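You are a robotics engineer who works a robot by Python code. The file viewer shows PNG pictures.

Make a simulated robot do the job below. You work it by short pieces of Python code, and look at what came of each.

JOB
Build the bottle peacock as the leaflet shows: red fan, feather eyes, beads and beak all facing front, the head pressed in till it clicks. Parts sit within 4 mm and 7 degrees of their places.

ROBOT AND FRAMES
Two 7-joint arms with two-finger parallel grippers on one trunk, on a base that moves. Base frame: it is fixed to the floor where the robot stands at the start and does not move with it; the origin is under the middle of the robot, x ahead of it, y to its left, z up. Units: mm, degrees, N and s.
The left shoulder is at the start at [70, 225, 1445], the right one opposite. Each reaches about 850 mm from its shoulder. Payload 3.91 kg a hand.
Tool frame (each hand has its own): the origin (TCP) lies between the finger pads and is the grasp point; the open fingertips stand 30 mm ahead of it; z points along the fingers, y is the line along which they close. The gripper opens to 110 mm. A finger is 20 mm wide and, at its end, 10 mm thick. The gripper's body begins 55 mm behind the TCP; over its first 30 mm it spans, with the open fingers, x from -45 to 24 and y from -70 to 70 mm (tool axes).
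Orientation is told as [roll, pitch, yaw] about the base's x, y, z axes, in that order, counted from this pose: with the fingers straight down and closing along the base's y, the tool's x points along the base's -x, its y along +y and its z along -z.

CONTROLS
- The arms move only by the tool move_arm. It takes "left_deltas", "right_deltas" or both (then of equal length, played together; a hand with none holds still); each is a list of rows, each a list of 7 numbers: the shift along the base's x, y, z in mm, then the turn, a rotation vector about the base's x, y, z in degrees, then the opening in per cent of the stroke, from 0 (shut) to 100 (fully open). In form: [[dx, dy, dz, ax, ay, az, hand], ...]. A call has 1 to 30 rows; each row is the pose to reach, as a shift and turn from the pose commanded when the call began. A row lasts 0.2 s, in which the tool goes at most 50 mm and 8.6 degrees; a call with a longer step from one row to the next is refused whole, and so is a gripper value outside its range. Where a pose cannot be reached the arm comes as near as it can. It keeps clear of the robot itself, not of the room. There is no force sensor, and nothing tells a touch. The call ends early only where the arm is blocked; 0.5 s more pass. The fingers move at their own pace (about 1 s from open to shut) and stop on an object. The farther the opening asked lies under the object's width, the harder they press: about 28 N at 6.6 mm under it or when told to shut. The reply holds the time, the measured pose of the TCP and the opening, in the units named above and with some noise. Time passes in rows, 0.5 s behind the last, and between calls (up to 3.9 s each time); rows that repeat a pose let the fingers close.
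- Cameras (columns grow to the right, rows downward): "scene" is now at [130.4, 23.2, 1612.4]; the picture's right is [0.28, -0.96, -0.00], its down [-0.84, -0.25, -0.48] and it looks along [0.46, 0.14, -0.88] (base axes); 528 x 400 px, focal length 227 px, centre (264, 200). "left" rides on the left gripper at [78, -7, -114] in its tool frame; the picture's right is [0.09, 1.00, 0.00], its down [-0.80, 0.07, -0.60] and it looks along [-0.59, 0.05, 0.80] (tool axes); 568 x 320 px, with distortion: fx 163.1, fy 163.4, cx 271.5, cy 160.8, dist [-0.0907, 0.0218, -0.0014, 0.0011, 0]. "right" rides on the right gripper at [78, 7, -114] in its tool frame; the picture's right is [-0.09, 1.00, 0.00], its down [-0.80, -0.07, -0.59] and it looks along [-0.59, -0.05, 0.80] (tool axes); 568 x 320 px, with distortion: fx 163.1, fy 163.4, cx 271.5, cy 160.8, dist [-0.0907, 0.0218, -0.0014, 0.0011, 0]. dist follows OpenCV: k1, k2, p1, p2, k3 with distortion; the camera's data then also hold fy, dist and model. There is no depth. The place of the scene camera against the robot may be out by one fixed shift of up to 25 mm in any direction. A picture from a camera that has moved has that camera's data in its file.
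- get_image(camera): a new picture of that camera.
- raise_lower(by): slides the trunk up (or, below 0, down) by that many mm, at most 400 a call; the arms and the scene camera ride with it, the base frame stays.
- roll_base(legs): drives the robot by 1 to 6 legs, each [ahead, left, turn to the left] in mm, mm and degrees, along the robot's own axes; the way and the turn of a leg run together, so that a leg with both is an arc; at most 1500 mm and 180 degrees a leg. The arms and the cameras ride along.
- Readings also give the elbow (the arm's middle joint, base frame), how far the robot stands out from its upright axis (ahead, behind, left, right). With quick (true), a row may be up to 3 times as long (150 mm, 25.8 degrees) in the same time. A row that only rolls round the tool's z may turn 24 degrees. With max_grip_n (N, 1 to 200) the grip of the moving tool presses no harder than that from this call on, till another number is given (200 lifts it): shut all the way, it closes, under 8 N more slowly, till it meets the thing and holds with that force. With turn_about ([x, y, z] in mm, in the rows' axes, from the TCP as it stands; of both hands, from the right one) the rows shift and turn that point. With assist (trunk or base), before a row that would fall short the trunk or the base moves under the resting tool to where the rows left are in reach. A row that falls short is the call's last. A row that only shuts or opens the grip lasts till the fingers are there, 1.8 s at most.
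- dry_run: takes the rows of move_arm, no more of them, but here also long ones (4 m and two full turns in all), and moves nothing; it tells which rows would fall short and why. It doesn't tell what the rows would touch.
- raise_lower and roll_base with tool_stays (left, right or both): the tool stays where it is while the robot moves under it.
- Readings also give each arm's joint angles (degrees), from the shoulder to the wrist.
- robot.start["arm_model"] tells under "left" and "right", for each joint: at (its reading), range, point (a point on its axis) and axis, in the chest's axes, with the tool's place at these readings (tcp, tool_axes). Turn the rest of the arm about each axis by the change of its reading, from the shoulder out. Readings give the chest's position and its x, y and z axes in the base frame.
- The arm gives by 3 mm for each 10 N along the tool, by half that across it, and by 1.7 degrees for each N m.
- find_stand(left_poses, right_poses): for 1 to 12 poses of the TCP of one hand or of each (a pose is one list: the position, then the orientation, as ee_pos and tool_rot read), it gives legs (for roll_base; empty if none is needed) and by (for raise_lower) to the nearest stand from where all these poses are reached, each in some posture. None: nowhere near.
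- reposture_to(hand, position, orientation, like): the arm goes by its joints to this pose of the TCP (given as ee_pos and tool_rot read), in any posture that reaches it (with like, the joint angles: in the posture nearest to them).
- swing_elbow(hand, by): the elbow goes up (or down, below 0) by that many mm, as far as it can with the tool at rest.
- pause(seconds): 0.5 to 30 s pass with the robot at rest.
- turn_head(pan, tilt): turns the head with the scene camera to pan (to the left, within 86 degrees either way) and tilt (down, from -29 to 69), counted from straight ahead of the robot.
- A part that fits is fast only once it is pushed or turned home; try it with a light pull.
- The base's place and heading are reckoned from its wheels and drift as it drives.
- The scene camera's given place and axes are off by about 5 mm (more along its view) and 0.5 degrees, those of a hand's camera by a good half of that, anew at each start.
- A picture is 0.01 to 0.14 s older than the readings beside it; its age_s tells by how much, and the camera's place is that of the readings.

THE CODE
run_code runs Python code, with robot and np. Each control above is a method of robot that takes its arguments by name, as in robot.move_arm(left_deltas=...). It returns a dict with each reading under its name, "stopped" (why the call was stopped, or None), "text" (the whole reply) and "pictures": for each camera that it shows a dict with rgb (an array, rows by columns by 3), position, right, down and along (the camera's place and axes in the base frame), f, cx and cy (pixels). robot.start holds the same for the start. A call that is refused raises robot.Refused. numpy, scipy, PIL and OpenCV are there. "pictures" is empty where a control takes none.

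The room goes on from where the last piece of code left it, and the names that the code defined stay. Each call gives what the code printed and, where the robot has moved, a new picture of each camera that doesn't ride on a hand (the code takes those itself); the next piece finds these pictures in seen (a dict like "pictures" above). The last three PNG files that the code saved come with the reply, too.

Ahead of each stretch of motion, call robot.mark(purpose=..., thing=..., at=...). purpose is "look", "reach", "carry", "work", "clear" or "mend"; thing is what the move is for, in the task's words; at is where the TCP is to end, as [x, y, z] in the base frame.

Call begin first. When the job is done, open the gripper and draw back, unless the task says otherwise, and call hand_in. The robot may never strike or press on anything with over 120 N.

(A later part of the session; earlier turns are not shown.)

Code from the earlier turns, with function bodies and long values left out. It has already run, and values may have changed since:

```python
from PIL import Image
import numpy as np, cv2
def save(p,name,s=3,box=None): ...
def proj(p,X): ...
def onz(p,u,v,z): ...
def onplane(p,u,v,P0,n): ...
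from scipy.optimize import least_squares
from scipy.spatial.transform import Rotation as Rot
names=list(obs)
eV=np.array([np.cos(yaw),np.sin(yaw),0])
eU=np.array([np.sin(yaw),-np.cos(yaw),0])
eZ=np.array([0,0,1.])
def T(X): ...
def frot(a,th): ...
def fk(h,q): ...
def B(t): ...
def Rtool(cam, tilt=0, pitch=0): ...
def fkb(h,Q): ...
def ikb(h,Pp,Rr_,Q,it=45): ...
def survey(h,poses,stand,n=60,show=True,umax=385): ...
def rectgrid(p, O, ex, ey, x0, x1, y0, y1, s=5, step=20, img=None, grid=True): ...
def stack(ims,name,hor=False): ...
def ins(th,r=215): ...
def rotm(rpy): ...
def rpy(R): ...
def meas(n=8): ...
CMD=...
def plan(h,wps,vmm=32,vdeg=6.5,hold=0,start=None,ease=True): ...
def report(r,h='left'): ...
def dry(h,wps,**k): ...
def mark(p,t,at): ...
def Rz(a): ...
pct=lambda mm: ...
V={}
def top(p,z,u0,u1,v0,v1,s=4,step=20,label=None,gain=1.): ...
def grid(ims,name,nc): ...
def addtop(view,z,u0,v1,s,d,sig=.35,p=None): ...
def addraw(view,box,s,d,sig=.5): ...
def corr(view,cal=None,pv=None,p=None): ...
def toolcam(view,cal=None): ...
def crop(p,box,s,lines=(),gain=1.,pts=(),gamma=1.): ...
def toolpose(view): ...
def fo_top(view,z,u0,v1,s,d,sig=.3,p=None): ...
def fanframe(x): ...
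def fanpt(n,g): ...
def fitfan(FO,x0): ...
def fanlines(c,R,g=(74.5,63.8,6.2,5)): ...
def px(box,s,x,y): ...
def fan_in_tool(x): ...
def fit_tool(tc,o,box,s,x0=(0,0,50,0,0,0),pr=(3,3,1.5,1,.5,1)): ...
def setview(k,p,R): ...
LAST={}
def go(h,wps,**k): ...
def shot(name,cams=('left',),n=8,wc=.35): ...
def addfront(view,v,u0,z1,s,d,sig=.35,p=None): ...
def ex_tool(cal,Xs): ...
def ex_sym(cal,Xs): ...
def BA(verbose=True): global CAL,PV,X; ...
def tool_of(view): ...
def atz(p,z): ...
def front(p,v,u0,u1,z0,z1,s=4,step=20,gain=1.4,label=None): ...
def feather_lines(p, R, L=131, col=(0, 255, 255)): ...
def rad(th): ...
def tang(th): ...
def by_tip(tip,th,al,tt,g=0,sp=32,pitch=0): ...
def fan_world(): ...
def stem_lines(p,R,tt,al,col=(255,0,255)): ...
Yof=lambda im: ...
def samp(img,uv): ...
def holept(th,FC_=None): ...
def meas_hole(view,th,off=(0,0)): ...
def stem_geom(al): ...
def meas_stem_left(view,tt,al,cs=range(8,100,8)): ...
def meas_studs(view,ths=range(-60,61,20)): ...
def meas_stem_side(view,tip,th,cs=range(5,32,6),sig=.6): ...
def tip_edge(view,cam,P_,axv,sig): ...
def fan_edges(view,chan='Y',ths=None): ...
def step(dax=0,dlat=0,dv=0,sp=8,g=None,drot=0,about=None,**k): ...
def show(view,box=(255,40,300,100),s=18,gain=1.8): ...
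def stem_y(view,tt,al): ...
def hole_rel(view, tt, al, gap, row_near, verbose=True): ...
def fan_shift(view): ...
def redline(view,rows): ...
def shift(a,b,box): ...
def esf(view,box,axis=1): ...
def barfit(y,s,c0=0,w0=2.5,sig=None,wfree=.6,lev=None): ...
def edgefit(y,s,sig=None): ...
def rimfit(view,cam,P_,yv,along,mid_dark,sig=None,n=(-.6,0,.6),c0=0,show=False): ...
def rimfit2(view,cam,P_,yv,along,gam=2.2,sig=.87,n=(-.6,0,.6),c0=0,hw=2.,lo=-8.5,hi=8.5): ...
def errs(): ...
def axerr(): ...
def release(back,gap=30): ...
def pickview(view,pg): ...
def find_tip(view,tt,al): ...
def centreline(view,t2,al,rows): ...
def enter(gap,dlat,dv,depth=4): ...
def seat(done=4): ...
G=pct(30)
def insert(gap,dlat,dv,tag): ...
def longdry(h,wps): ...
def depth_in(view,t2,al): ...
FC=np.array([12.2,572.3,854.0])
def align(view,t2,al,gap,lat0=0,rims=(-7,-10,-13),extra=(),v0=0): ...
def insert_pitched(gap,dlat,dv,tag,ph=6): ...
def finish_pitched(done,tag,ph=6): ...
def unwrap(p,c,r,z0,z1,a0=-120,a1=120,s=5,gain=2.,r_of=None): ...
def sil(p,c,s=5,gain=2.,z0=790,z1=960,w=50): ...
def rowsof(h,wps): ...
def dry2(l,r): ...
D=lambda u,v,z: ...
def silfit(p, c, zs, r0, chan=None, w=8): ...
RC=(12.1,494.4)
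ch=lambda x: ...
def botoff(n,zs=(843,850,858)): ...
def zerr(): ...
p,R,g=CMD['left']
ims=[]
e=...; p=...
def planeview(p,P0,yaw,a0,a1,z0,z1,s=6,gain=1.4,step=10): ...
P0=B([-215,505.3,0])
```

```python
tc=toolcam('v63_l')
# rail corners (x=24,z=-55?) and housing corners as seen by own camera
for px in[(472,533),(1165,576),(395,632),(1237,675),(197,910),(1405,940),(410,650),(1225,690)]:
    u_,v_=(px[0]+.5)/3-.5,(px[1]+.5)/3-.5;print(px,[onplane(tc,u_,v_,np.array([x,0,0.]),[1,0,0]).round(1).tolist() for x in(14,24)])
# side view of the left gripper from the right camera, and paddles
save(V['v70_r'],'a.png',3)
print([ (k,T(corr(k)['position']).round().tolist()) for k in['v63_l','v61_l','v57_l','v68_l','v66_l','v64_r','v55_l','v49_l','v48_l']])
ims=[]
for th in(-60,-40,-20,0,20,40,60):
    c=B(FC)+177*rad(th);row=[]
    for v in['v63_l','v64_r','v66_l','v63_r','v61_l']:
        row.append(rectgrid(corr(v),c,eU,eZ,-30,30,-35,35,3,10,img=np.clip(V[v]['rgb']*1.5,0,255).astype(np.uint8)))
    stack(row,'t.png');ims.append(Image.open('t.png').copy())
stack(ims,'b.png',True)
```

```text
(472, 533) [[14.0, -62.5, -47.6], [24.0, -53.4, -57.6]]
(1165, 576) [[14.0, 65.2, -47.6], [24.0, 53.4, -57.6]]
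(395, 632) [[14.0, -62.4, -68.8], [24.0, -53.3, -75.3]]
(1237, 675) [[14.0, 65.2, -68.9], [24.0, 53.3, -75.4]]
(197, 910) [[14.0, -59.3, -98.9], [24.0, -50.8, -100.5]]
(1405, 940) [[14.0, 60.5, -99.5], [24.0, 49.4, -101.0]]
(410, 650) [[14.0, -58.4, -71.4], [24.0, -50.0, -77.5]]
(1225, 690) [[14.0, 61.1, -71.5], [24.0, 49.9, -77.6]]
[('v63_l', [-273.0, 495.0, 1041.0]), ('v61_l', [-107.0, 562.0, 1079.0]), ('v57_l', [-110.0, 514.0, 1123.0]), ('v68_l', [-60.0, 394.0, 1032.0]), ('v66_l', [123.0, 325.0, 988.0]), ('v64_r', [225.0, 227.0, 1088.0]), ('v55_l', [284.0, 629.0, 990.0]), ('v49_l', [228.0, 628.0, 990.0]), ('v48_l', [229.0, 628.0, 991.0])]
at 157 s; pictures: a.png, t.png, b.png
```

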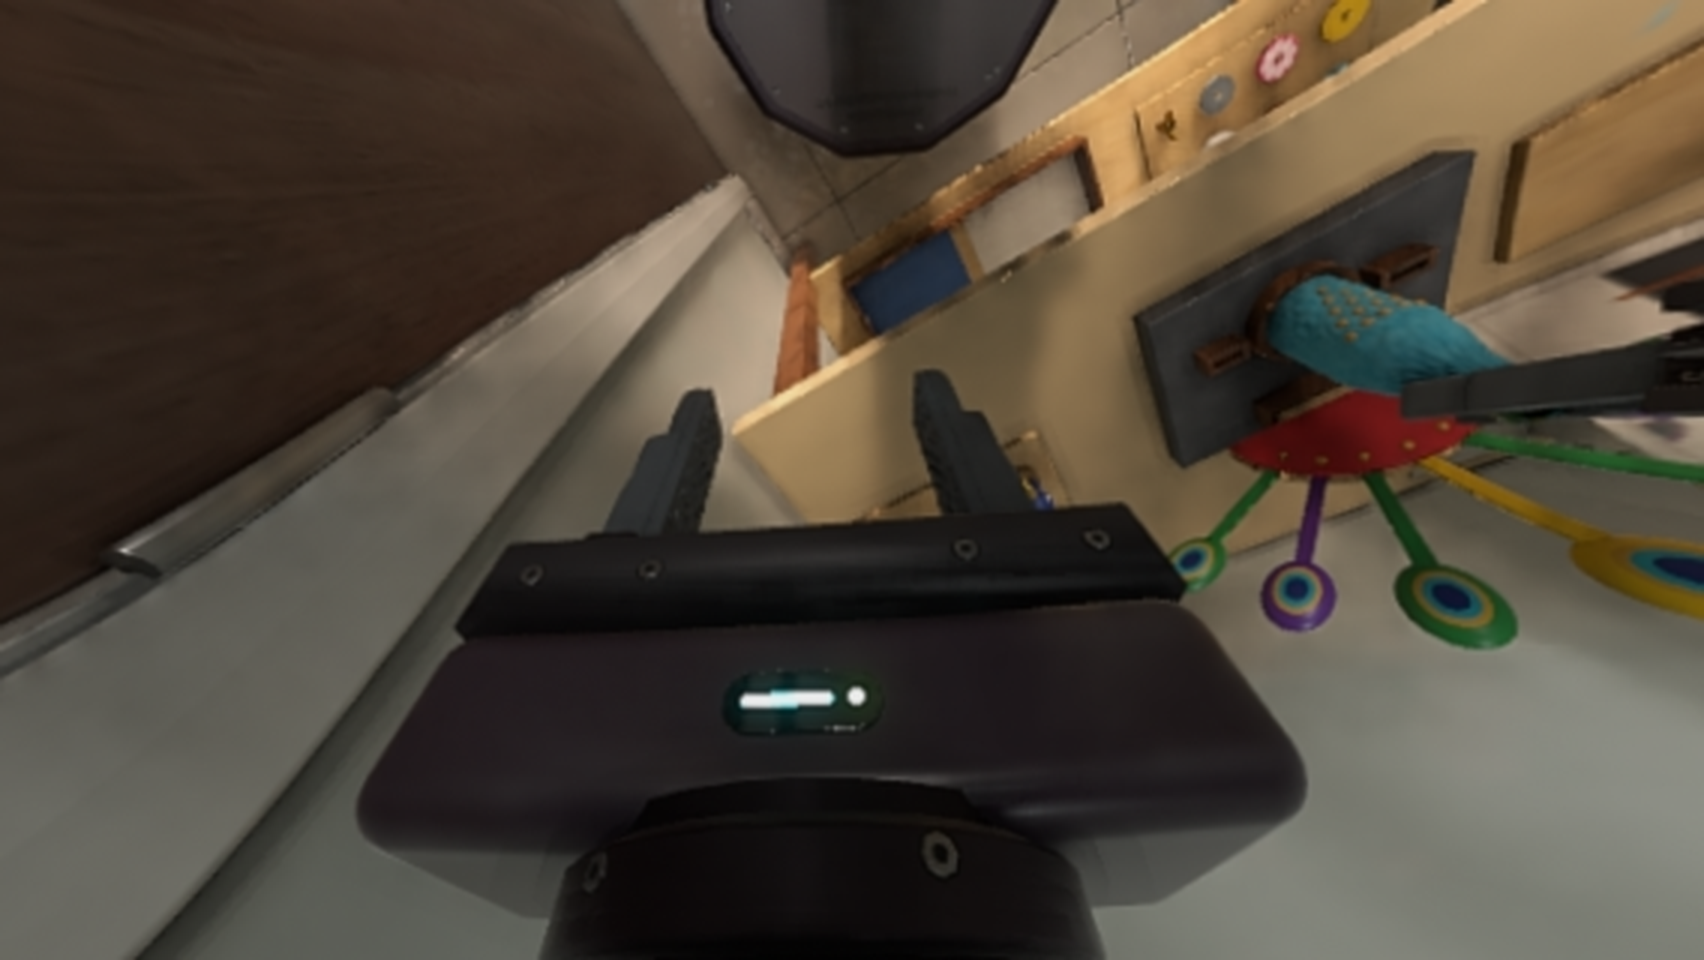

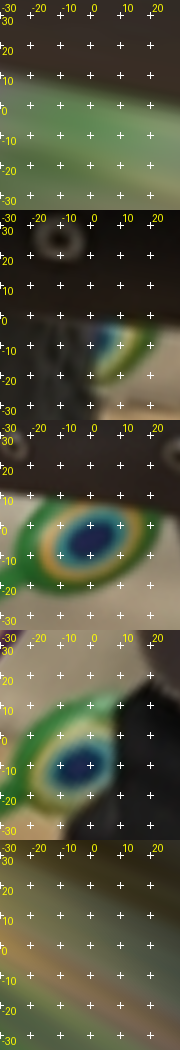

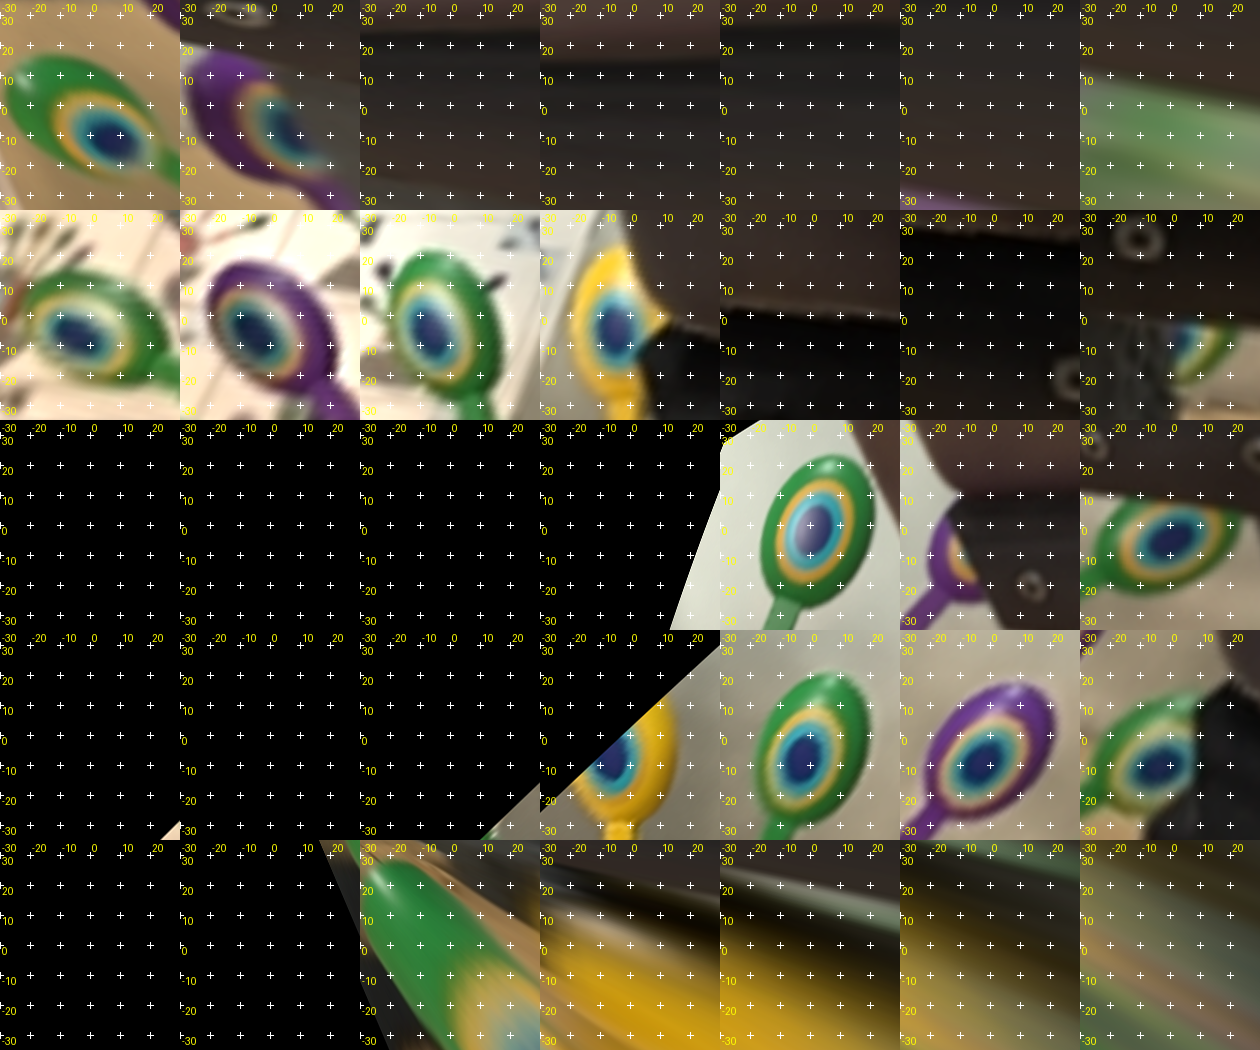

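```python
print('far tip',T(onz(corr('v2_l'),284.3,4,911)),'near tip',T(onz(corr('v65_l'),284.5,78.5,911)))
stack([planeview(corr('v64_s'),B([-215,505.3,0]),5,-290,85,790,930,4,1.2,20),planeview(corr('s0_s'),B([-215,505.3,0]),5,-290,85,790,930,4,1.2,20)],'a.png')
p,R,g=CMD['left']
for tl in(0,3,8):
    Rp=Rz(5)@Rtool('L',tl);RL=Rtool('L',tl)
    w=[(p-60*R[:,2],R,G),(B([-200,450,1010]),Rp,G),(B([-428,488,960]),Rp,G),(B([-428,488,885]),Rp,G),(B([-428,488,915]),Rp,G),(B([-360,455,945]),Rz(-45)@RL,G),(B([-280,440,955]),Rz(-90)@RL,G),(B([-200,440,955]),Rz(-135)@RL,G),(B([-110,470,945]),Rz(-175)@RL,G),(B([-81,494,930]),Rz(180)@RL,G),(B([-81,494,895]),Rz(180)@RL,G)]
    print(tl,longdry('left',w)[:500])
```

```text
far tip [-406.08  488.59  911.  ] near tip [-155.48  510.66  911.  ]
0 left hand would fall short: row 8, 9 (row 8: the arm would meet the robot's body; short by 10.0 mm and 39.0 degrees; another posture of the arm reaches the last pose; with assist the robot looks for a place from which the rows are in reach)
3 left hand would fall short: row 8, 9 (row 8: the arm would meet the robot's body; short by 5.0 mm and 20.0 degrees; another posture of the arm reaches the last pose; with assist the robot looks for a place from which the rows are in reach)
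8 left hand would fall short: row 8, 9, 10 (row 8: the arm would meet the robot's body; short by 4.0 mm and 18.0 degrees; another posture of the arm reaches the last pose; with assist the robot looks for a place from which the rows are in reach)
at 157 s; pictures: scene, a.png
```

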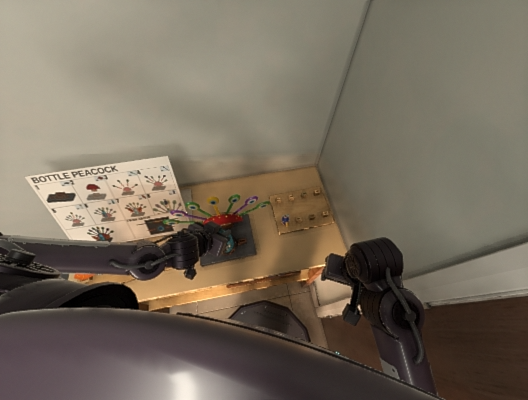

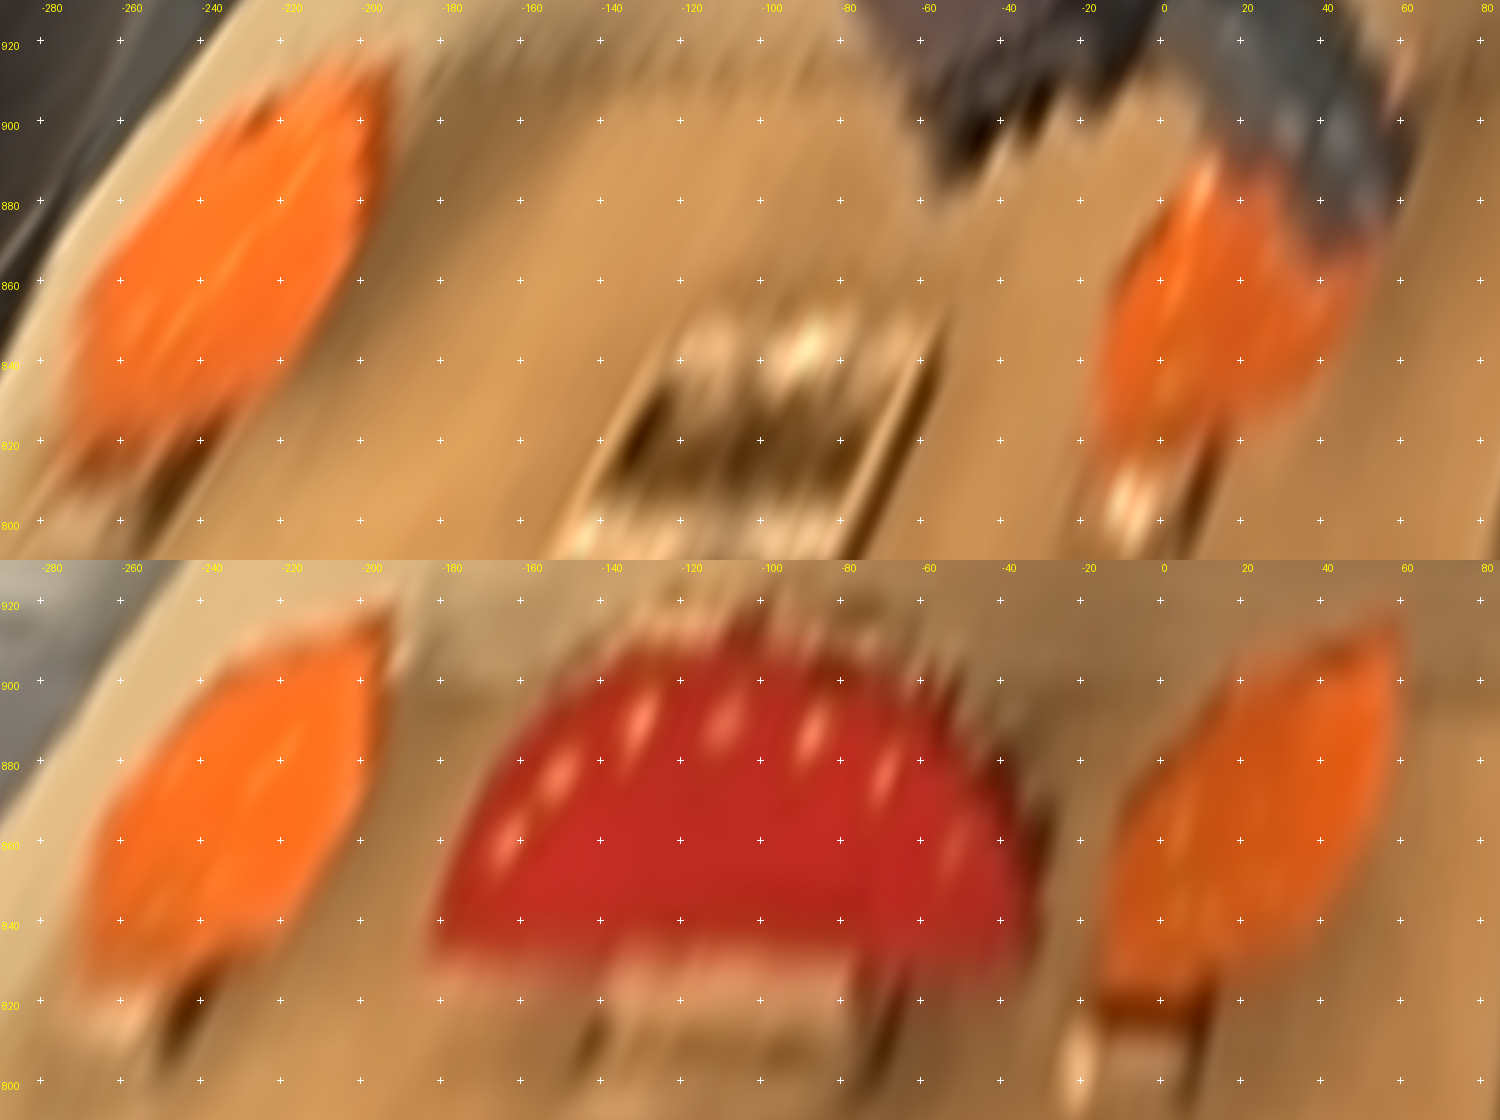

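```python
AM=robot.start['arm_model']
def chest():
    r=LAST['r'];return np.array(r['chest position']),np.array(r['chest axes']).T
def fk(h,q,full=False):
    m=AM[h];Rc=np.eye(3);t=np.zeros(3);pts=[]
    for a,q0,pt,ax_ in zip(q,m['at'],m['point'],m['axis']):
        pt=np.array(pt);Q=Rot.from_rotvec(np.radians(a-q0)*np.array(ax_)/np.linalg.norm(ax_)).as_matrix();pts.append(Rc@pt+t);t=t+Rc@(pt-Q@pt);Rc=Rc@Q
    cp,cR=chest();P_=cp+cR@(Rc@np.array(m['tcp'])+t);Rt=cR@Rc@np.array(m['tool_axes']).T
    return (P_,Rt,[cp+cR@x for x in pts]) if full else (P_,Rt)
q=LAST['r']['left_joint angles'];P_,Rt,pts=fk('left',q,True);print(T(P_),T(CMD['left'][0]),np.degrees(Rot.from_matrix(Rt@CMD['left'][1].T).magnitude()),T(pts[3]),T(pts[1]))
def ik(h,P0,R0,q0,ez=None,w=.002):
    q0=np.array(q0,float)
    def f(q):
        P_,Rt,pts=fk(h,q,True);return np.r_[P_-P0,3*np.degrees(Rot.from_matrix(Rt@R0.T).as_rotvec()),w*(q-q0),0 if ez is None else .2*(pts[3][2]-ez)]
    so=least_squares(f,q0);return so.x,np.abs(so.fun[:6]).max(),T(fk(h,so.x,True)[2][3])
for nm,P0,R0,q0 in[('far L',B([-428,488,885]),Rz(5)@Rtool('L',3),[20,90,-85,110,0,-10,40]),('left slot R',B([-81,494,895]),Rtool('R',-3),[20,80,-85,110,0,-10,-130]),('left slot L',B([-81,494,895]),Rtool('L',-3),[20,80,-85,110,0,-10,50]),('near R',B([-185,509,885]),Rtool('R',3),[20,80,-85,110,0,-10,-130]),('far R',B([-428,488,885]),Rtool('R',3),[20,80,-85,110,0,-10,-130])]:
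    for ez in(1250,1350,1420,1500):
        x,er,el=ik('left',P0,R0,q0,ez);print(nm,ez,x.round(),round(er,1),el.round())
```

```text
[ 13.38 490.35 966.66] [ 12.1 494.2 959. ] 0.9286696718935898 [-342.85  401.   1332.45] [-108.05  250.4  1444.61]
far L 1250 [ 142.  144. -137.   69.  -63.  -36.  -33.] 0.0 [-336.  226. 1250.]
far L 1350 [ 124.  119. -163.   73.  -45.   -7.   -3.] 0.0 [-391.  287. 1350.]
far L 1420 [  46.   89. -126.   78.  -12.    8.   33.] 0.0 [-366.  404. 1420.]
far L 1500 [  93.   81. -183.   79.   -2.    9.   43.] 3.0 [-344.  435. 1427.]
left slot R 1250 [ -16.   50.  -15.  100.  -60.  -41. -154.] 0.0 [-323.  329. 1250.]
left slot R 1350 [  40.   70.  -92.  103.  -40.  -23. -129.] 0.0 [-310.  452. 1350.]
left slot R 1420 [  88.   50. -159.  105.  -18.  -14. -107.] 0.0 [-210.  532. 1420.]
left slot R 1500 [  94.   26. -182.  106.    3.  -12.  -87.] 2.3 [ -91.  551. 1443.]
left slot L 1250 [-16.  50. -15. 100. -60. -41.  26.] 0.0 [-323.  329. 1250.]
left slot L 1350 [ 40.  70. -92. 103. -40. -23.  51.] 0.0 [-310.  453. 1350.]
left slot L 1420 [  88.   50. -159.  105.  -18.  -14.   73.] 0.0 [-210.  532. 1420.]
left slot L 1500 [  94.   26. -182.  106.    3.  -12.   93.] 2.3 [ -91.  551. 1443.]
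near R 1250 [-209.  135.  185.   94.  -62.  -44. -171.] 0.0 [-335.  282. 1250.]
near R 1350 [-179.  105.  130.   97.  -44.  -23. -145.] 0.0 [-350.  401. 1350.]
near R 1420 [  88.   62. -161.  100.  -20.  -12. -120.] 0.0 [-266.  505. 1420.]
near R 1500 [ 273.  137. -362.  101.   -3.   -9. -103.] 2.5 [-180.  542. 1436.]
far R 1250 [ -38.   36.   43.   69.  -63.  -36. -218.] 0.0 [-336.  225. 1250.]
far R 1350 [ -56.   61.   17.   74.  -45.   -7. -188.] 0.0 [-391.  286. 1350.]
far R 1420 [  37.   89. -117.   78.  -12.    8. -153.] 0.0 [-366.  402. 1420.]
far R 1500 [ -87.   99.   -3.   79.   -2.    9. -142.] 3.0 [-345.  435. 1427.]
at 157 s; pictures: none, as the robot has not moved
```

```python
RL=Rtool('L',3);Rp=Rz(5)@RL
head=[(p-60*R[:,2],R,G),(B([-200,450,1010]),Rp,G),(B([-428,488,960]),Rp,G),(B([-428,488,885]),Rp,G),(B([-428,488,915]),Rp,G)]
def turnpath(us,vs,zs,angs,tl=0):
    n=len(angs);return [(B([u,v,z]),frot(eV,np.radians(tl*np.sin(np.radians(-a))))@Rz(a)@RL,G) for u,v,z,a in zip(us,vs,zs,angs)]
for nm,tl,v_,z_,u0,u1 in[('a',0,440,955,-400,-120),('b',-15,440,955,-400,-120),('c',0,480,1000,-400,-120),('d',0,470,1000,-420,-250),('e',-15,470,1000,-420,-250),('f',0,450,960,-250,-110),('g',0,500,1010,-400,-200)]:
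    a=np.linspace(-10,-180,12);w=head+turnpath(np.linspace(u0,u1,12),[v_]*12,[z_]*12,a,tl)+[(B([-81,494,930]),Rz(180)@RL,G),(B([-81,494,895]),Rz(180)@RL,G)]
    print(nm,longdry('left',w)[:260])
```

```text
a left hand would fall short: row 14, 15, 16, 17, 18 (row 14: the arm would meet the robot's body; short by 2.0 mm and 33.0 degrees; another posture of the arm reaches the last pose; with assist the robot looks for a place from which the rows are in reach)
b left hand would fall short: row 14, 15, 16, 17, 18 (row 14: joint 5, 7 at its end (1 is at the shoulder); short by 3.0 mm and 31.0 degrees; another posture of the arm reaches the last pose; with assist the robot looks for a place from which the rows are in rea
c left hand would fall short: row 14, 15, 16, 17, 18 (row 14: the arm would meet the robot's body; short by 3.0 mm and 45.0 degrees; another posture of the arm reaches the last pose; with assist the robot looks for a place from which the rows are in reach)
d left hand would fall short: row 14, 15, 16, 17, 18 (row 14: joint 5, 7 at its end (1 is at the shoulder); short by 3.0 mm and 35.0 degrees; another posture of the arm reaches the last pose; with assist the robot looks for a place from which the rows are in rea
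e left hand would fall short: row 14, 15, 16, 17, 18 (row 14: joint 5, 7 at its end (1 is at the shoulder); short by 3.0 mm and 42.0 degrees; another posture of the arm reaches the last pose; with assist the robot looks for a place from which the rows are in rea
f left hand would fall short: row 14, 15, 16, 17, 18 (row 14: the arm would meet the robot's body; short by 1.0 mm and 19.0 degrees; another posture of the arm reaches the last pose; with assist the robot looks for a place from which the rows are in reach)
g left hand would fall short: row 14, 15, 16, 17, 18 (row 14: joint 5, 7 at its end (1 is at the shoulder); short by 4.0 mm and 44.0 degrees; another posture of the arm reaches the last pose; with assist the robot looks for a place from which the rows are in rea
at 157 s; pictures: scene
```

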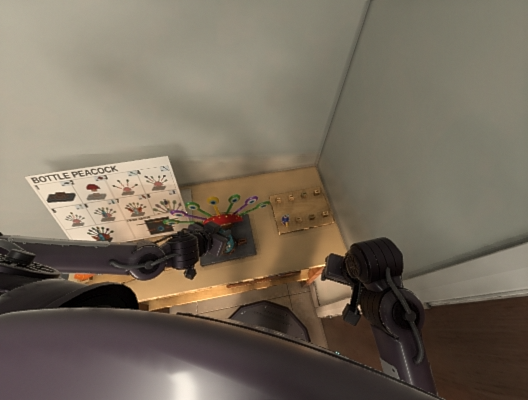

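```python
for tl in(3,0):
  RL=Rtool('L',tl);Rp=Rz(5)@RL
  head=[(p-55*R[:,2],R,G),(B([-120,480,990]),Rp,G),(B([-185,508,950]),Rp,G),(B([-185,508,885]),Rp,G),(B([-185,508,912]),Rp,G)]
  a=np.linspace(-10,-180,12);s=np.linspace(0,1,12)
  w=head+turnpath(-182+101*s**1.5,503-8*s-30*np.sin(np.pi*s),925+15*np.sin(np.pi*s),a)+[(B([-81,494,895]),Rz(180)@RL,G),(B([-85,494,960]),Rz(180)@RL,G),(B([-200,460,985]),Rz(-120)@RL,G),(B([-320,470,985]),Rz(-60)@RL,G),(B([-430,486,950]),Rp,G),(B([-435,486,885]),Rp,G),(B([-435,486,915]),Rp,G),(B([-200,440,950]),RL,G),(B([20,425,955]),RL,G),(B([105,480,935]),RL,G),(B([105,494,895]),RL,G)]
  print(tl,len(w),longdry('left',w)[:460])
```

```text
3 28 left hand would fall short: row 14, 15, 16, 19, 20 (row 14: the arm would meet the robot's body; short by 0.0 mm and 11.0 degrees; another posture of the arm reaches the last pose; with assist the robot looks for a place from which the rows are in reach)
0 28 left hand would fall short: row 14, 15, 19, 20 (row 14: the arm would meet the robot's body; short by 0.0 mm and 8.0 degrees; another posture of the arm reaches the last pose; with assist the robot looks for a place from which the rows are in reach)
at 157 s; pictures: scene
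```

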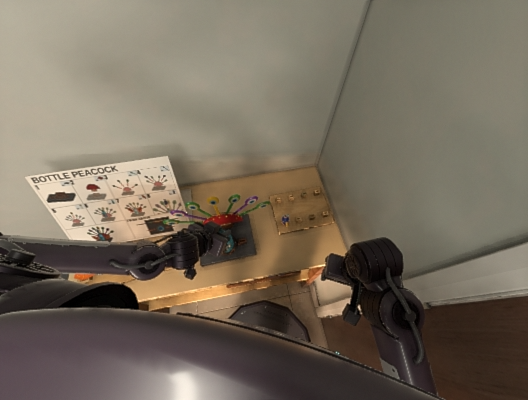

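```python
RL=Rtool('L',0);Rp=Rz(5)@RL
head=[(p-55*R[:,2],R,G),(B([-120,480,990]),Rp,G),(B([-185,508,950]),Rp,G),(B([-185,508,885]),Rp,G),(B([-185,508,912]),Rp,G)]
tail=[(B([-81,494,925]),Rz(180)@RL,G),(B([-81,494,895]),Rz(180)@RL,G)]
for nm,pos in[('roll here',(-185,508,912)),('roll -130',(-130,490,930)),('roll -81',(-85,490,935)),('roll -81 hi',(-85,490,1000)),('roll back',(-185,520,1000))]:
    w=head+[(B(pos),RL,G)]+[(B(pos),Rz(a)@RL,G) for a in np.linspace(-22.5,-180,8)]+tail
    print(nm,longdry('left',w)[:200])
# with a lean during the turn
for nm,ax_,am in[('wrist right',eV,20),('wrist front',eU,20),('wrist back',eU,-15),('wrist left',eV,-20)]:
    s=np.linspace(0,1,13)[1:];w=head+[(B([-182+101*k,503-8*k-20*np.sin(np.pi*k),925+25*np.sin(np.pi*k)]),frot(ax_,np.radians(am*np.sin(np.pi*k)))@Rz(-180*k)@RL,G) for k in s]+tail
    print(nm,longdry('left',w)[:200])
```

```text
roll here every row is in reach
roll -130 left hand would fall short: row 12, 13 (row 12: the arm would meet the robot's body; short by 0.0 mm and 5.0 degrees; another posture of the arm reaches the last pose; with assist the robot looks for 
roll -81 every row is in reach
roll -81 hi every row is in reach
roll back left hand would fall short: row 12, 13, 14, 15 (row 12: the arm would meet the robot's body; short by 0.0 mm and 57.0 degrees; another posture of the arm reaches the last pose; with assist the robot l
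wrist right every row is in reach
wrist front every row is in reach
wrist back every row is in reach
wrist left left hand would fall short: row 14, 15, 16 (row 14: the arm would meet the robot's body; short by 1.0 mm and 30.0 degrees; another posture of the arm reaches the last pose; with assist the robot looks
at 157 s; pictures: scene
```

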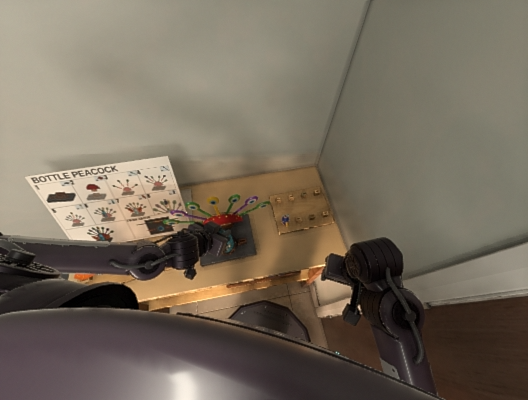

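```python
p,R,g=CMD['left'];mark('clear','bottle',p-50*R[:,2])
R1=Rz(-1.5)@R;rows,e=plan('left',[(p+D(0,0,3.3),R1,0,10)],ease=False);rows.append(rows[-1][:6]+[pct(44)]);e[2]=pct(44)
r=robot.move_arm(left_deltas=rows);CMD['left']=e;LAST['r']=r;report(r)
p,R,g=CMD['left'];Rp=Rz(5)@Rtool('L',0);pw=B([-187.5,507.9,895])
Rm=Rot.from_matrix([R,Rp]).mean(weights=[.45,.55]).as_matrix()
wps=[(p-48*R[:,2],R,pct(44),24),(B([-110,476,992]),Rm,pct(38),32),(pw+D(0,-1,56),Rp,pct(32),28),(pw,Rp,pct(24),18)]
dry('left',wps);mark('reach','wing for the left slot',pw);go('left',wps)
shot('v71',('left','right'),n=12,wc=0)
stack([crop(corr('v71_l'),(235,0,320,200),5,[],1.8),top(corr('v71_l'),824,-260,-170,470,545,8,10,gain=1.8)],'a.png',True)
stack([sil(corr('v71_r'),RC,4,z0=790,z1=1000,w=70)],'b.png',True)
```

```text
left stopped None uvz [ 13.23 493.96 962.7 ] err [ 1.13 -0.24  0.4 ] rot err [-35.56 -47.06  85.81] gap 43.3 
  q [6.0, 71.9, -72.6, 121.0, 16.2, -39.8, 63.2] elbow [-343.18  403.77 1333.7 ] chest z 1444.2 t 158.1
15 rows: every row is in reach
left stopped None uvz [-186.87  506.79  895.6 ] err [ 0.63 -1.11  0.6 ] rot err [  2.24  -1.86 103.89] gap 23.7 
  q [8.8, 80.3, -62.7, 101.1, -37.7, -18.1, 42.2] elbow [-353.3   412.29 1377.6 ] chest z 1443.3 t 162.0
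  cam-derived err [1.05 0.61 1.49] [-0.15 -0.32 -0.18]
at 162 s; pictures: scene, a.png, b.png
```

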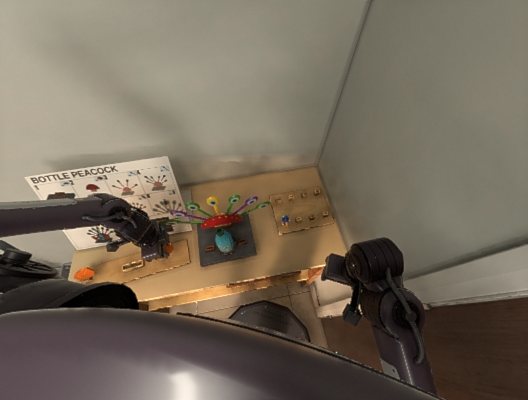

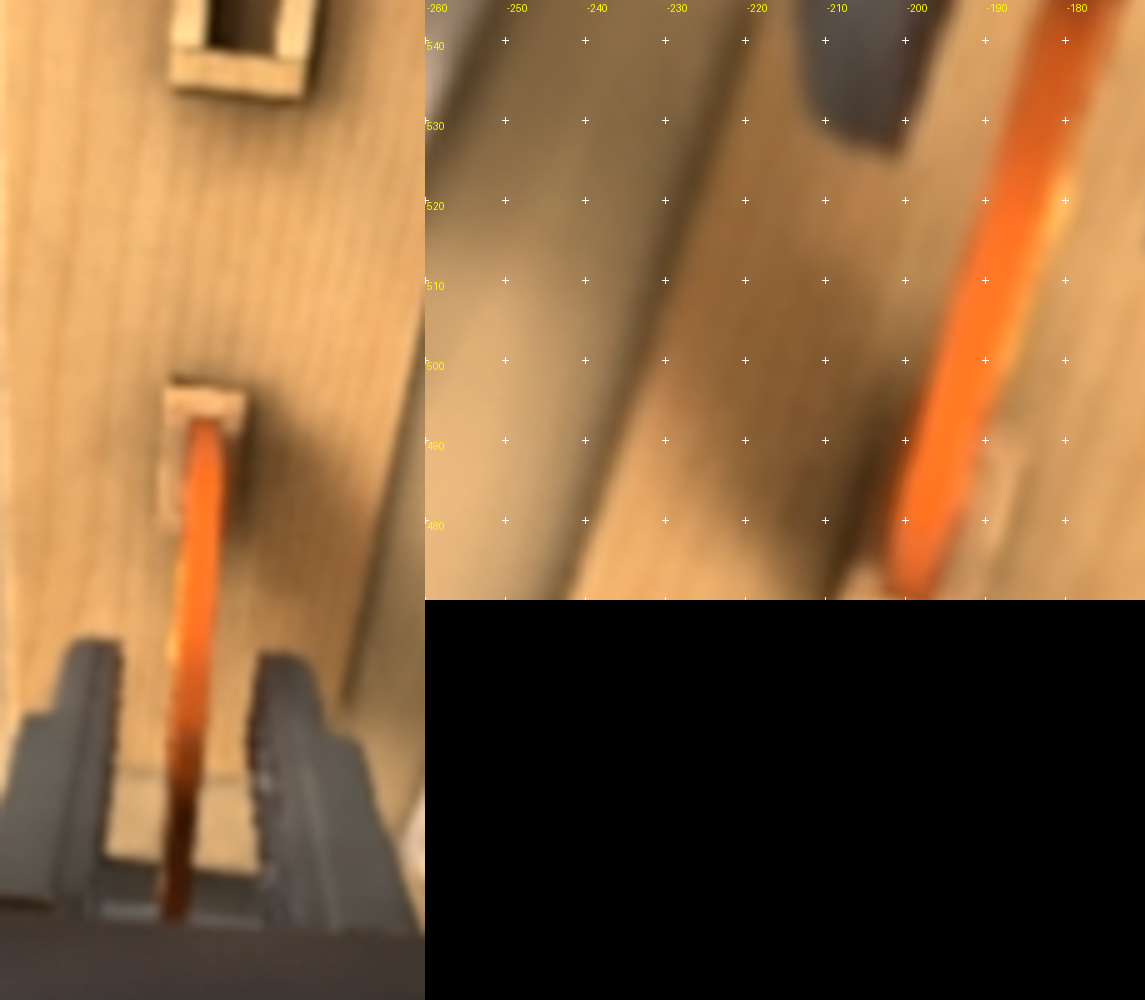

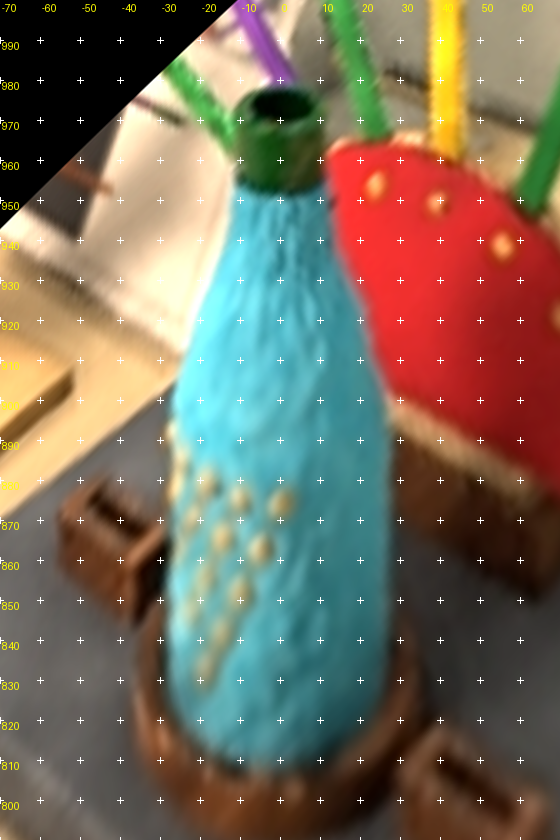

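```python
import types
used=set()
for n,f in list(globals().items()):
    if isinstance(f,types.FunctionType):
        def names(c):
            import dis
            s={i.argval for i in dis.get_instructions(c) if i.opname=='LOAD_GLOBAL'}
            for k in c.co_consts:
                if isinstance(k,types.CodeType): s|=names(k)
            return s
        for g_ in names(f.__code__):
            if g_ in globals() and not callable(globals()[g_]) and not isinstance(globals()[g_],types.ModuleType): used.add((g_,n))
from collections import defaultdict
dd=defaultdict(list)
for g_,n in used: dd[g_].append(n)
for k,v in dd.items(): print(k,v[:6])
```

```text
MM ['sols', 'ikb', 'fkb', 'survey']
eU ['D', 'Rtool', 'tang', 'fan_edges', 'fanframe', 'planeview']
eV ['survey', 'meas_hole', 'Rtool', 'fan_edges', 'fanframe', 'align']
CA ['toolcam', 'setview', 'toolpose']
X ['BA']
CMD ['plan', 'finish_pitched', 'release', 'zerr', 'errs', 'rowsof']
V ['align', 'toolcam', 'centreline', 'meas_studs', 'hole_rel', 'redline']
TH ['insert', 'finish_pitched', 'errs', 'axerr', 'enter', 'step']
HO ['ex_tool']
TT2 ['insert_pitched', 'insert', 'finish_pitched']
FC ['fan_edges', 'fan_world', 'holept', 'meas_studs', 'insert', 'finish_pitched']
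EXTRA ['BA']
LAST ['zerr', 'errs', 'shot', 'axerr', 'release', 'go']
RL ['turnpath']
eZ ['fanframe', 'front', 'planeview', 'plan', 'Rz', 'unwrap']
SIG ['barfit', 'rimfit', 'edgefit']
robot ['release', 'mark', 'dry2', 'zerr', 'axerr', '_go']
RC ['botoff']
SAME ['BA']
P ['S', 'L', 'Rr']
CAL ['corr', 'BA']
PV ['corr', 'BA']
TB ['pickview', 'fan_world']
R0 ['rpy', 'rotm']
AM ['fk']
RH ['fan_world', 'holept']
FAN0 ['fit_tool']
G ['turnpath']
OB ['addfront', 'addraw', 'addtop', 'BA']
FO ['fo_top']
rng ['survey', 'sols']
CT ['toolcam', 'setview', 'toolpose']
px ['fit_tool']
AL ['insert_pitched', 'finish_pitched']
RAW ['shot']
C0 ['S_']
at 162 s; pictures: none, as the robot has not moved
```

```python
R0=np.diag([-1.,1,-1]);report(LAST['r'])
shot('v71',('left',),n=12,wc=0)
stack([top(corr('v71_l'),824,-260,-170,470,545,8,10,gain=1.8)],'a.png',True)
tc=toolcam('v71_l');rgb=V['v71_l']['rgb'].astype(float)
# wing edge strip centre per row, in tool y, assuming the outline
OUT=np.array([(-10,16),(-10,52),(20,87),(63,103)]) # (a,height) along the inner and upper edge
def edge_y(view,a0,h0,pts,sgn=1):
    tc=toolcam(view);rgb=V[view]['rgb'].astype(float);I=rgb[...,0]-rgb[...,1];out=[]
    for a,h in pts:
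        P_=np.array([a0-a,0,h0-h],float);s=np.arange(-6,6.01,.2);y=np.mean([samp(I,proj(tc,P_+s[:,None]*[0,1,0]+[k,0,-k])) for k in(-.5,0,.5)],0)
        lo=y[:6].mean();hi=y[-6:].mean();m=y.max();i=y.argmax();l=np.interp((lo+m)/2,y[:i+1],s[:i+1]);r_=np.interp((hi+m)/2,y[i:][::-1],s[i:][::-1]);out.append([a,h,(l+r_)/2,r_-l])
    return np.array(out)
PTS=[(-10,25),(-10,35),(-10,48),(0,64),(10,75),(25,89),(40,94)]
print(edge_y('v71_l',31,87,PTS))
```

```text
left stopped None uvz [-186.87  506.79  895.6 ] err [ 0.63 -1.11  0.6 ] rot err [-0.36 -0.43 -0.2 ] gap 23.7 
  q [8.8, 80.3, -62.7, 101.1, -37.7, -18.1, 42.2] elbow [-353.3   412.29 1377.6 ] chest z 1443.3 t 162.0
  cam-derived err [1.05 0.61 1.49] [-0.15 -0.32 -0.18]
[[-10.    25.     0.03   5.35]
 [-10.    35.    -0.01   5.46]
 [-10.    48.    -0.24   5.84]
 [  0.    64.    -0.37   5.48]
 [ 10.    75.    -0.56   5.36]
 [ 25.    89.    -1.49   4.49]
 [ 40.    94.     5.14   1.73]]
at 162 s; pictures: a.png
```

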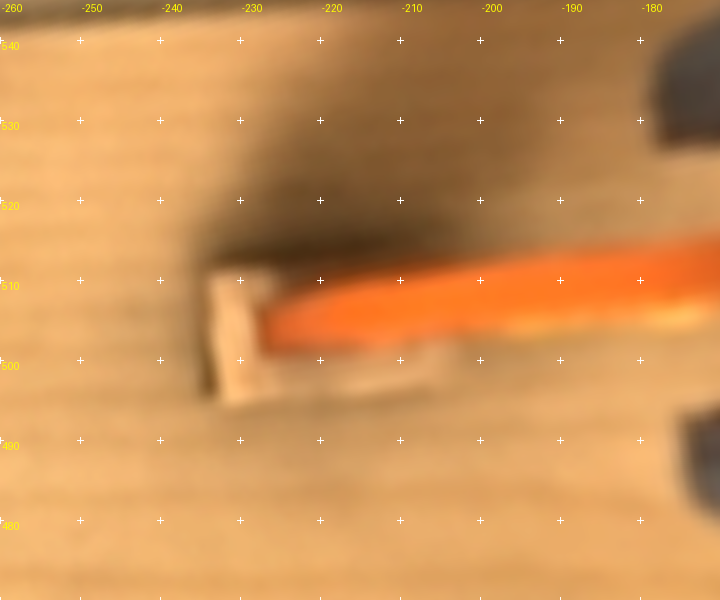

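```python
r=robot.move_arm(left_deltas=[[0,0,0,0,0,0,0]]);CMD['left'][2]=0;LAST['r']=r;report(r)
shot('v72',('left',),n=12,wc=0);print(edge_y('v72_l',31,87,PTS[:5]))
stack([crop(corr('v71_l'),(255,65,300,145),12,[],1.6),crop(corr('v72_l'),(255,65,300,145),12,[],1.6)],'a.png',True)
print([l for l in r['text'].split('\n') if 'allow' in l])
p,R,g=CMD['left'];RL=Rtool('L',0);RR=Rz(180)@RL
def turn_wps(p,lean=0,ax_=eU,n=12,end=B([-77.1,494.4,944])):
    s=np.linspace(0,1,n+1)[1:];a=T(p+24*eZ);b=T(end)
    return [(p+24*eZ,R,0,12)]+[(B([a[0]+(b[0]-a[0])*k**1.2,a[1]+(b[1]-a[1])*k-24*np.sin(np.pi*k**.8),a[2]+(b[2]-a[2])*k+10*np.sin(np.pi*k)]),frot(ax_,np.radians(lean*np.sin(np.pi*k)))@Rz(5-185*k)@RL,0,30) for k in s]
for ln,ax_ in((0,eU),(8,eU),(15,eU),(10,eV)):
    print(ln,T(ax_).round(),end=' ');dry('left',turn_wps(p,ln,ax_),vdeg=8.2)
```

```text
left stopped None uvz [-186.6   507.03  895.8 ] err [ 0.9  -0.87  0.8 ] rot err [-0.06 -0.51 -0.1 ] gap 4.3 
  q [8.6, 80.5, -62.8, 101.3, -37.0, -18.1, 42.1] elbow [-353.16  412.05 1378.7 ] chest z 1443.3 t 163.0
  cam-derived err [1.73 1.21 0.36] [ 0.14 -0.68 -0.1 ]
[[-10.    25.     0.05   5.27]
 [-10.    35.    -0.1    5.48]
 [-10.    48.    -0.22   5.87]
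 [  0.    64.    -0.51   5.75]
 [ 10.    75.    -0.38   5.38]]
["left joints allow a turn about the tool's z of: [210.0, -130.0]"]
0 [1. 0. 0.] 26 rows: left hand would fall short: row 25, 26 (row 25: joint 5, 7 at its end (1 is at the shoulder); short by 2.0 mm and 43.0 degrees; another posture of the arm reaches the last pose; with assist the robot looks for a place from which the rows are in reach)
8 [1. 0. 0.] 26 rows: left hand would fall short: row 25, 26 (row 25: joint 5, 7 at its end (1 is at the shoulder); short by 2.0 mm and 42.0 degrees; another posture of the arm reaches the last pose; with assist the robot looks for a place from which the rows are in reach)
15 [1. 0. 0.] 26 rows: left hand would fall short: row 25, 26 (row 25: joint 5, 7 at its end (1 is at the shoulder); short by 2.0 mm and 40.0 degrees; another posture of the arm reaches the last pose; with assist the robot looks for a place from which the rows are in reach)
10 [0. 1. 0.] 26 rows: left hand would fall short: row 25, 26 (row 25: joint 5, 7 at its end (1 is at the shoulder); short by 3.0 mm and 43.0 degrees; another posture of the arm reaches the last pose; with assist the robot looks for a place from which the rows are in reach)
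at 163 s; pictures: scene, a.png
```

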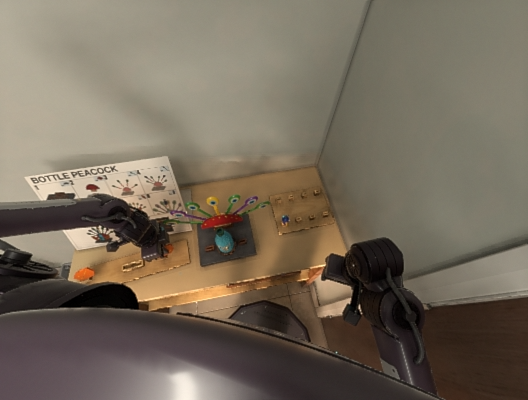

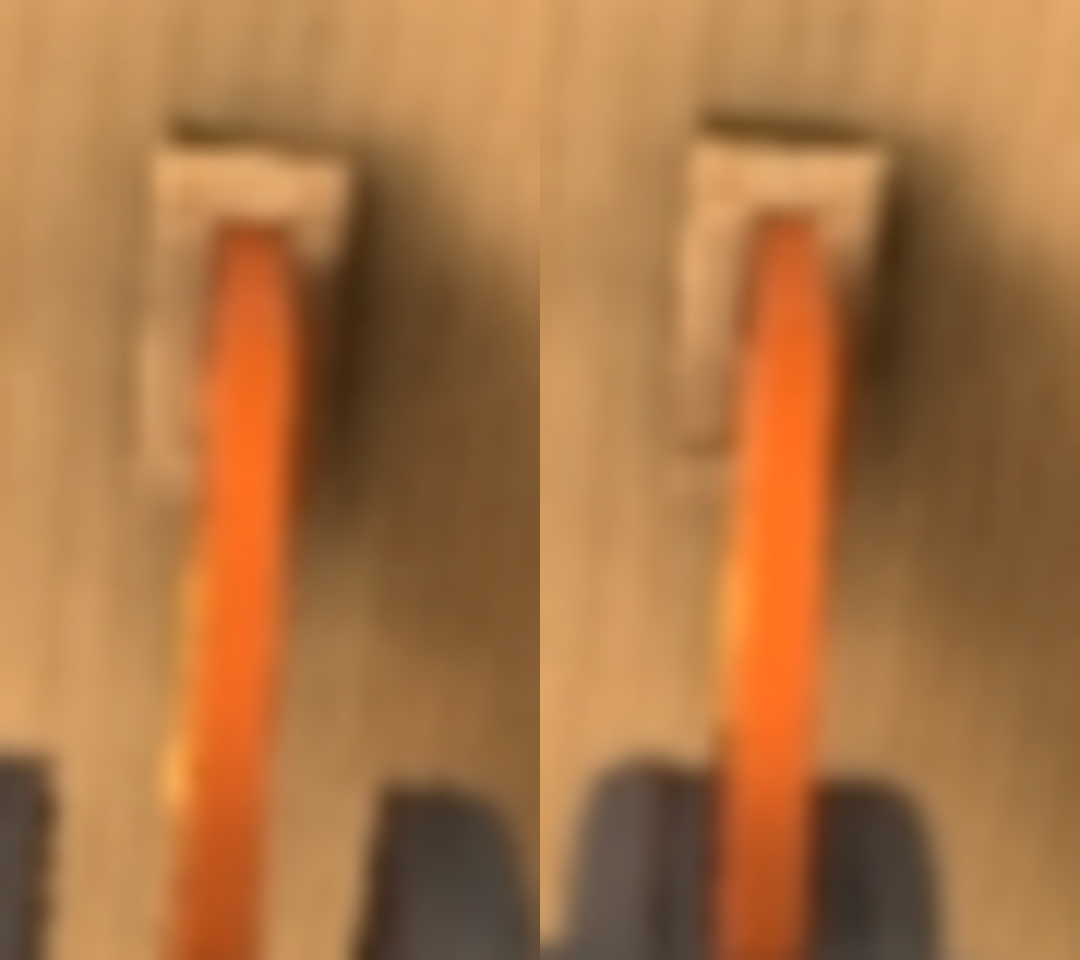

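```python
def rows_turn(start,mid0,mid1,end,n,a0=0,a1=0):
    w=[(start+24*eZ,R,0),(mid0,Rz(5-a0)@RL,0)]+[(mid0+(mid1-mid0)*k,Rz(5-a0-(185-a0-a1)*k)@RL,0) for k in np.linspace(0,1,n+1)[1:]]+[(end,RR,0)];return w
end=B([-77.1,494.4,930])
for nm,m0,m1,n,a0,a1 in[('roll mid',(-130,472,960),(-130,472,960),9,0,0),('roll mid 30',(-130,472,960),(-130,472,960),7,25,25),('roll near',(-185,475,950),(-185,475,950),9,0,0),('roll far',(-85,475,965),(-85,475,965),9,0,0),('roll far2',(-85,475,965),(-85,475,965),7,45,10),('move',(-180,470,960),(-90,470,970),22,0,0),('move fwd',(-180,430,960),(-90,430,970),22,0,0),('move low',(-180,450,920),(-90,450,930),22,0,0)]:
    print(nm,longdry('left',rows_turn(p,B(m0),B(m1),end,n,a0,a1))[:170])
```

```text
roll mid left hand would fall short: row 11, 12 (row 11: joint 5, 7 at its end (1 is at the shoulder); short by 2.0 mm and 34.0 degrees; another posture of the arm reaches the las
roll mid 30 left hand would fall short: row 10 (row 10: joint 5, 7 at its end (1 is at the shoulder); short by 6.0 mm and 32.0 degrees; another posture of the arm reaches the last po
roll near left hand would fall short: row 11, 12 (row 11: joint 5, 7 at its end (1 is at the shoulder); short by 1.0 mm and 16.0 degrees; another posture of the arm reaches the las
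roll far left hand would fall short: row 11, 12 (row 11: joint 5, 7 at its end (1 is at the shoulder); short by 2.0 mm and 48.0 degrees; another posture of the arm reaches the las
roll far2 left hand would fall short: row 10 (row 10: joint 5, 7 at its end (1 is at the shoulder); short by 3.0 mm and 32.0 degrees; another posture of the arm reaches the last po
move left hand would fall short: row 24, 25 (row 24: joint 5, 7 at its end (1 is at the shoulder); short by 2.0 mm and 49.0 degrees; another posture of the arm reaches the las
move fwd left hand would fall short: row 24, 25 (row 24: joint 5, 7 at its end (1 is at the shoulder); short by 2.0 mm and 46.0 degrees; another posture of the arm reaches the las
move low every row is in reach
at 163 s; pictures: scene
```

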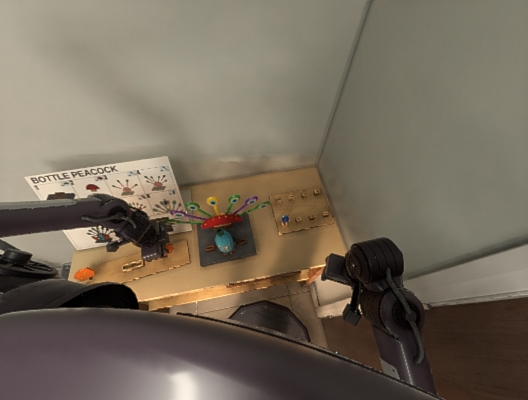

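```python
mark('carry','wing for the left slot',B([-77.1,494.4,909]))
r=go('left',[(p+24*eZ,R,0,12),(B([-180,465,958]),Rz(-5)@RL,0,24)])
shot('v73',('left',),n=12,wc=0)
q0=np.array(r['left_joint angles']);Pe=B([-88,462,968])
def hand_pts(P_,Rt):
    L_=[(x,y,z) for x in(-24,24) for y in(-54,54) for z in(-57,-105)]+[(-45,50,-60),(-45,50,-100)]+[(78+dx,-7+dy,-114+dz) for dx in(-18,18) for dy in(-16,16) for dz in(-15,15)]
    return P_+np.array(L_,float)@Rt.T
def feather_pts():
    o=[]
    for th in range(-60,61,20):
        for r_ in range(75,204,4):
            w_=17.5*np.sqrt(max(0,1-((r_-177)/26)**2)) if r_>151 else 4
            for s_ in(-1,0,1): o.append(B(FC)+r_*rad(th)+s_*w_*tang(th)-5*eV)
    return np.array(o)
FP=feather_pts()
off=fk('left',q0)[0]-CMD['left'][0]
for ez in(1380,1400,1420):
    qe,er,el=ik('left',Pe+off,RR,np.r_[q0[:6],-125],ez);print(qe.round(),round(er,1),el.round())
    for k in np.linspace(0,1,7):
        P_,Rt=fk('left',q0+k*(qe-q0));hp=hand_pts(P_-off,Rt);print('   ',T(P_-off).round(),'tilt',np.degrees(np.arccos(-Rt[2,2])).round(1),'clear',np.linalg.norm(hp[:,None]-FP,axis=2).min().round())
stack([crop(corr('v73_l'),(255,65,300,145),12,[],1.6)],'a.png',True)
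```

```text
left stopped None uvz [-179.57  464.44  958.8 ] err [ 0.43 -0.56  0.8 ] rot err [-0.05 -0.6  -0.2 ] gap 4.3 
  q [7.0, 92.7, -63.4, 119.0, -35.8, -20.9, 40.2] elbow [-366.21  408.11 1439.6 ] chest z 1443.3 t 164.7
  cam-derived err [0.84 0.03 2.72] [ 0.09 -0.59 -0.14]
[  35.   78.  -80.  121.  -54.  -30. -119.] 0.0 [-340.  437. 1380.]
    [-180.  465.  958.] tilt 0.7 clear 59.0
    [-165.  462.  957.] tilt 0.9 clear 59.0
    [-149.  460.  957.] tilt 1.1 clear 60.0
    [-133.  459.  958.] tilt 1.2 clear 47.0
    [-118.  459.  960.] tilt 1.1 clear 32.0
    [-102.  460.  964.] tilt 0.7 clear 45.0
code126:20: RuntimeWarning: invalid value encountered in arccos
  P_,Rt=fk('left',q0+k*(qe-q0));hp=hand_pts(P_-off,Rt);print('   ',T(P_-off).round(),'tilt',np.degrees(np.arccos(-Rt[2,2])).round(1),'clear',np.linalg.norm(hp[:,None]-FP,axis=2).min().round())
    [-88. 462. 968.] tilt nan clear 51.0
[  64.   77. -112.  121.  -49.  -28. -116.] 0.0 [-327.  456. 1400.]
    [-180.  465.  958.] tilt 0.7 clear 59.0
    [-162.  459.  956.] tilt 1.7 clear 60.0
    [-143.  454.  955.] tilt 2.6 clear 64.0
    [-124.  452.  955.] tilt 3.0 clear 44.0
    [-108.  452.  958.] tilt 2.8 clear 32.0
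    [-96. 455. 962.] tilt 1.8 clear 49.0
    [-88. 462. 968.] tilt nan clear 51.0
[  85.   74. -136.  122.  -44.  -26. -113.] 0.0 [-311.  476. 1420.]
    [-180.  465.  958.] tilt 0.7 clear 59.0
    [-155.  454.  953.] tilt 2.9 clear 60.0
    [-129.  446.  951.] tilt 4.8 clear 71.0
    [-106.  441.  951.] tilt 5.7 clear 41.0
    [-91. 442. 954.] tilt 5.3 clear 29.0
    [-84. 448. 960.] tilt 3.4 clear 51.0
    [-88. 462. 968.] tilt nan clear 51.0
at 165 s; pictures: scene, a.png
```

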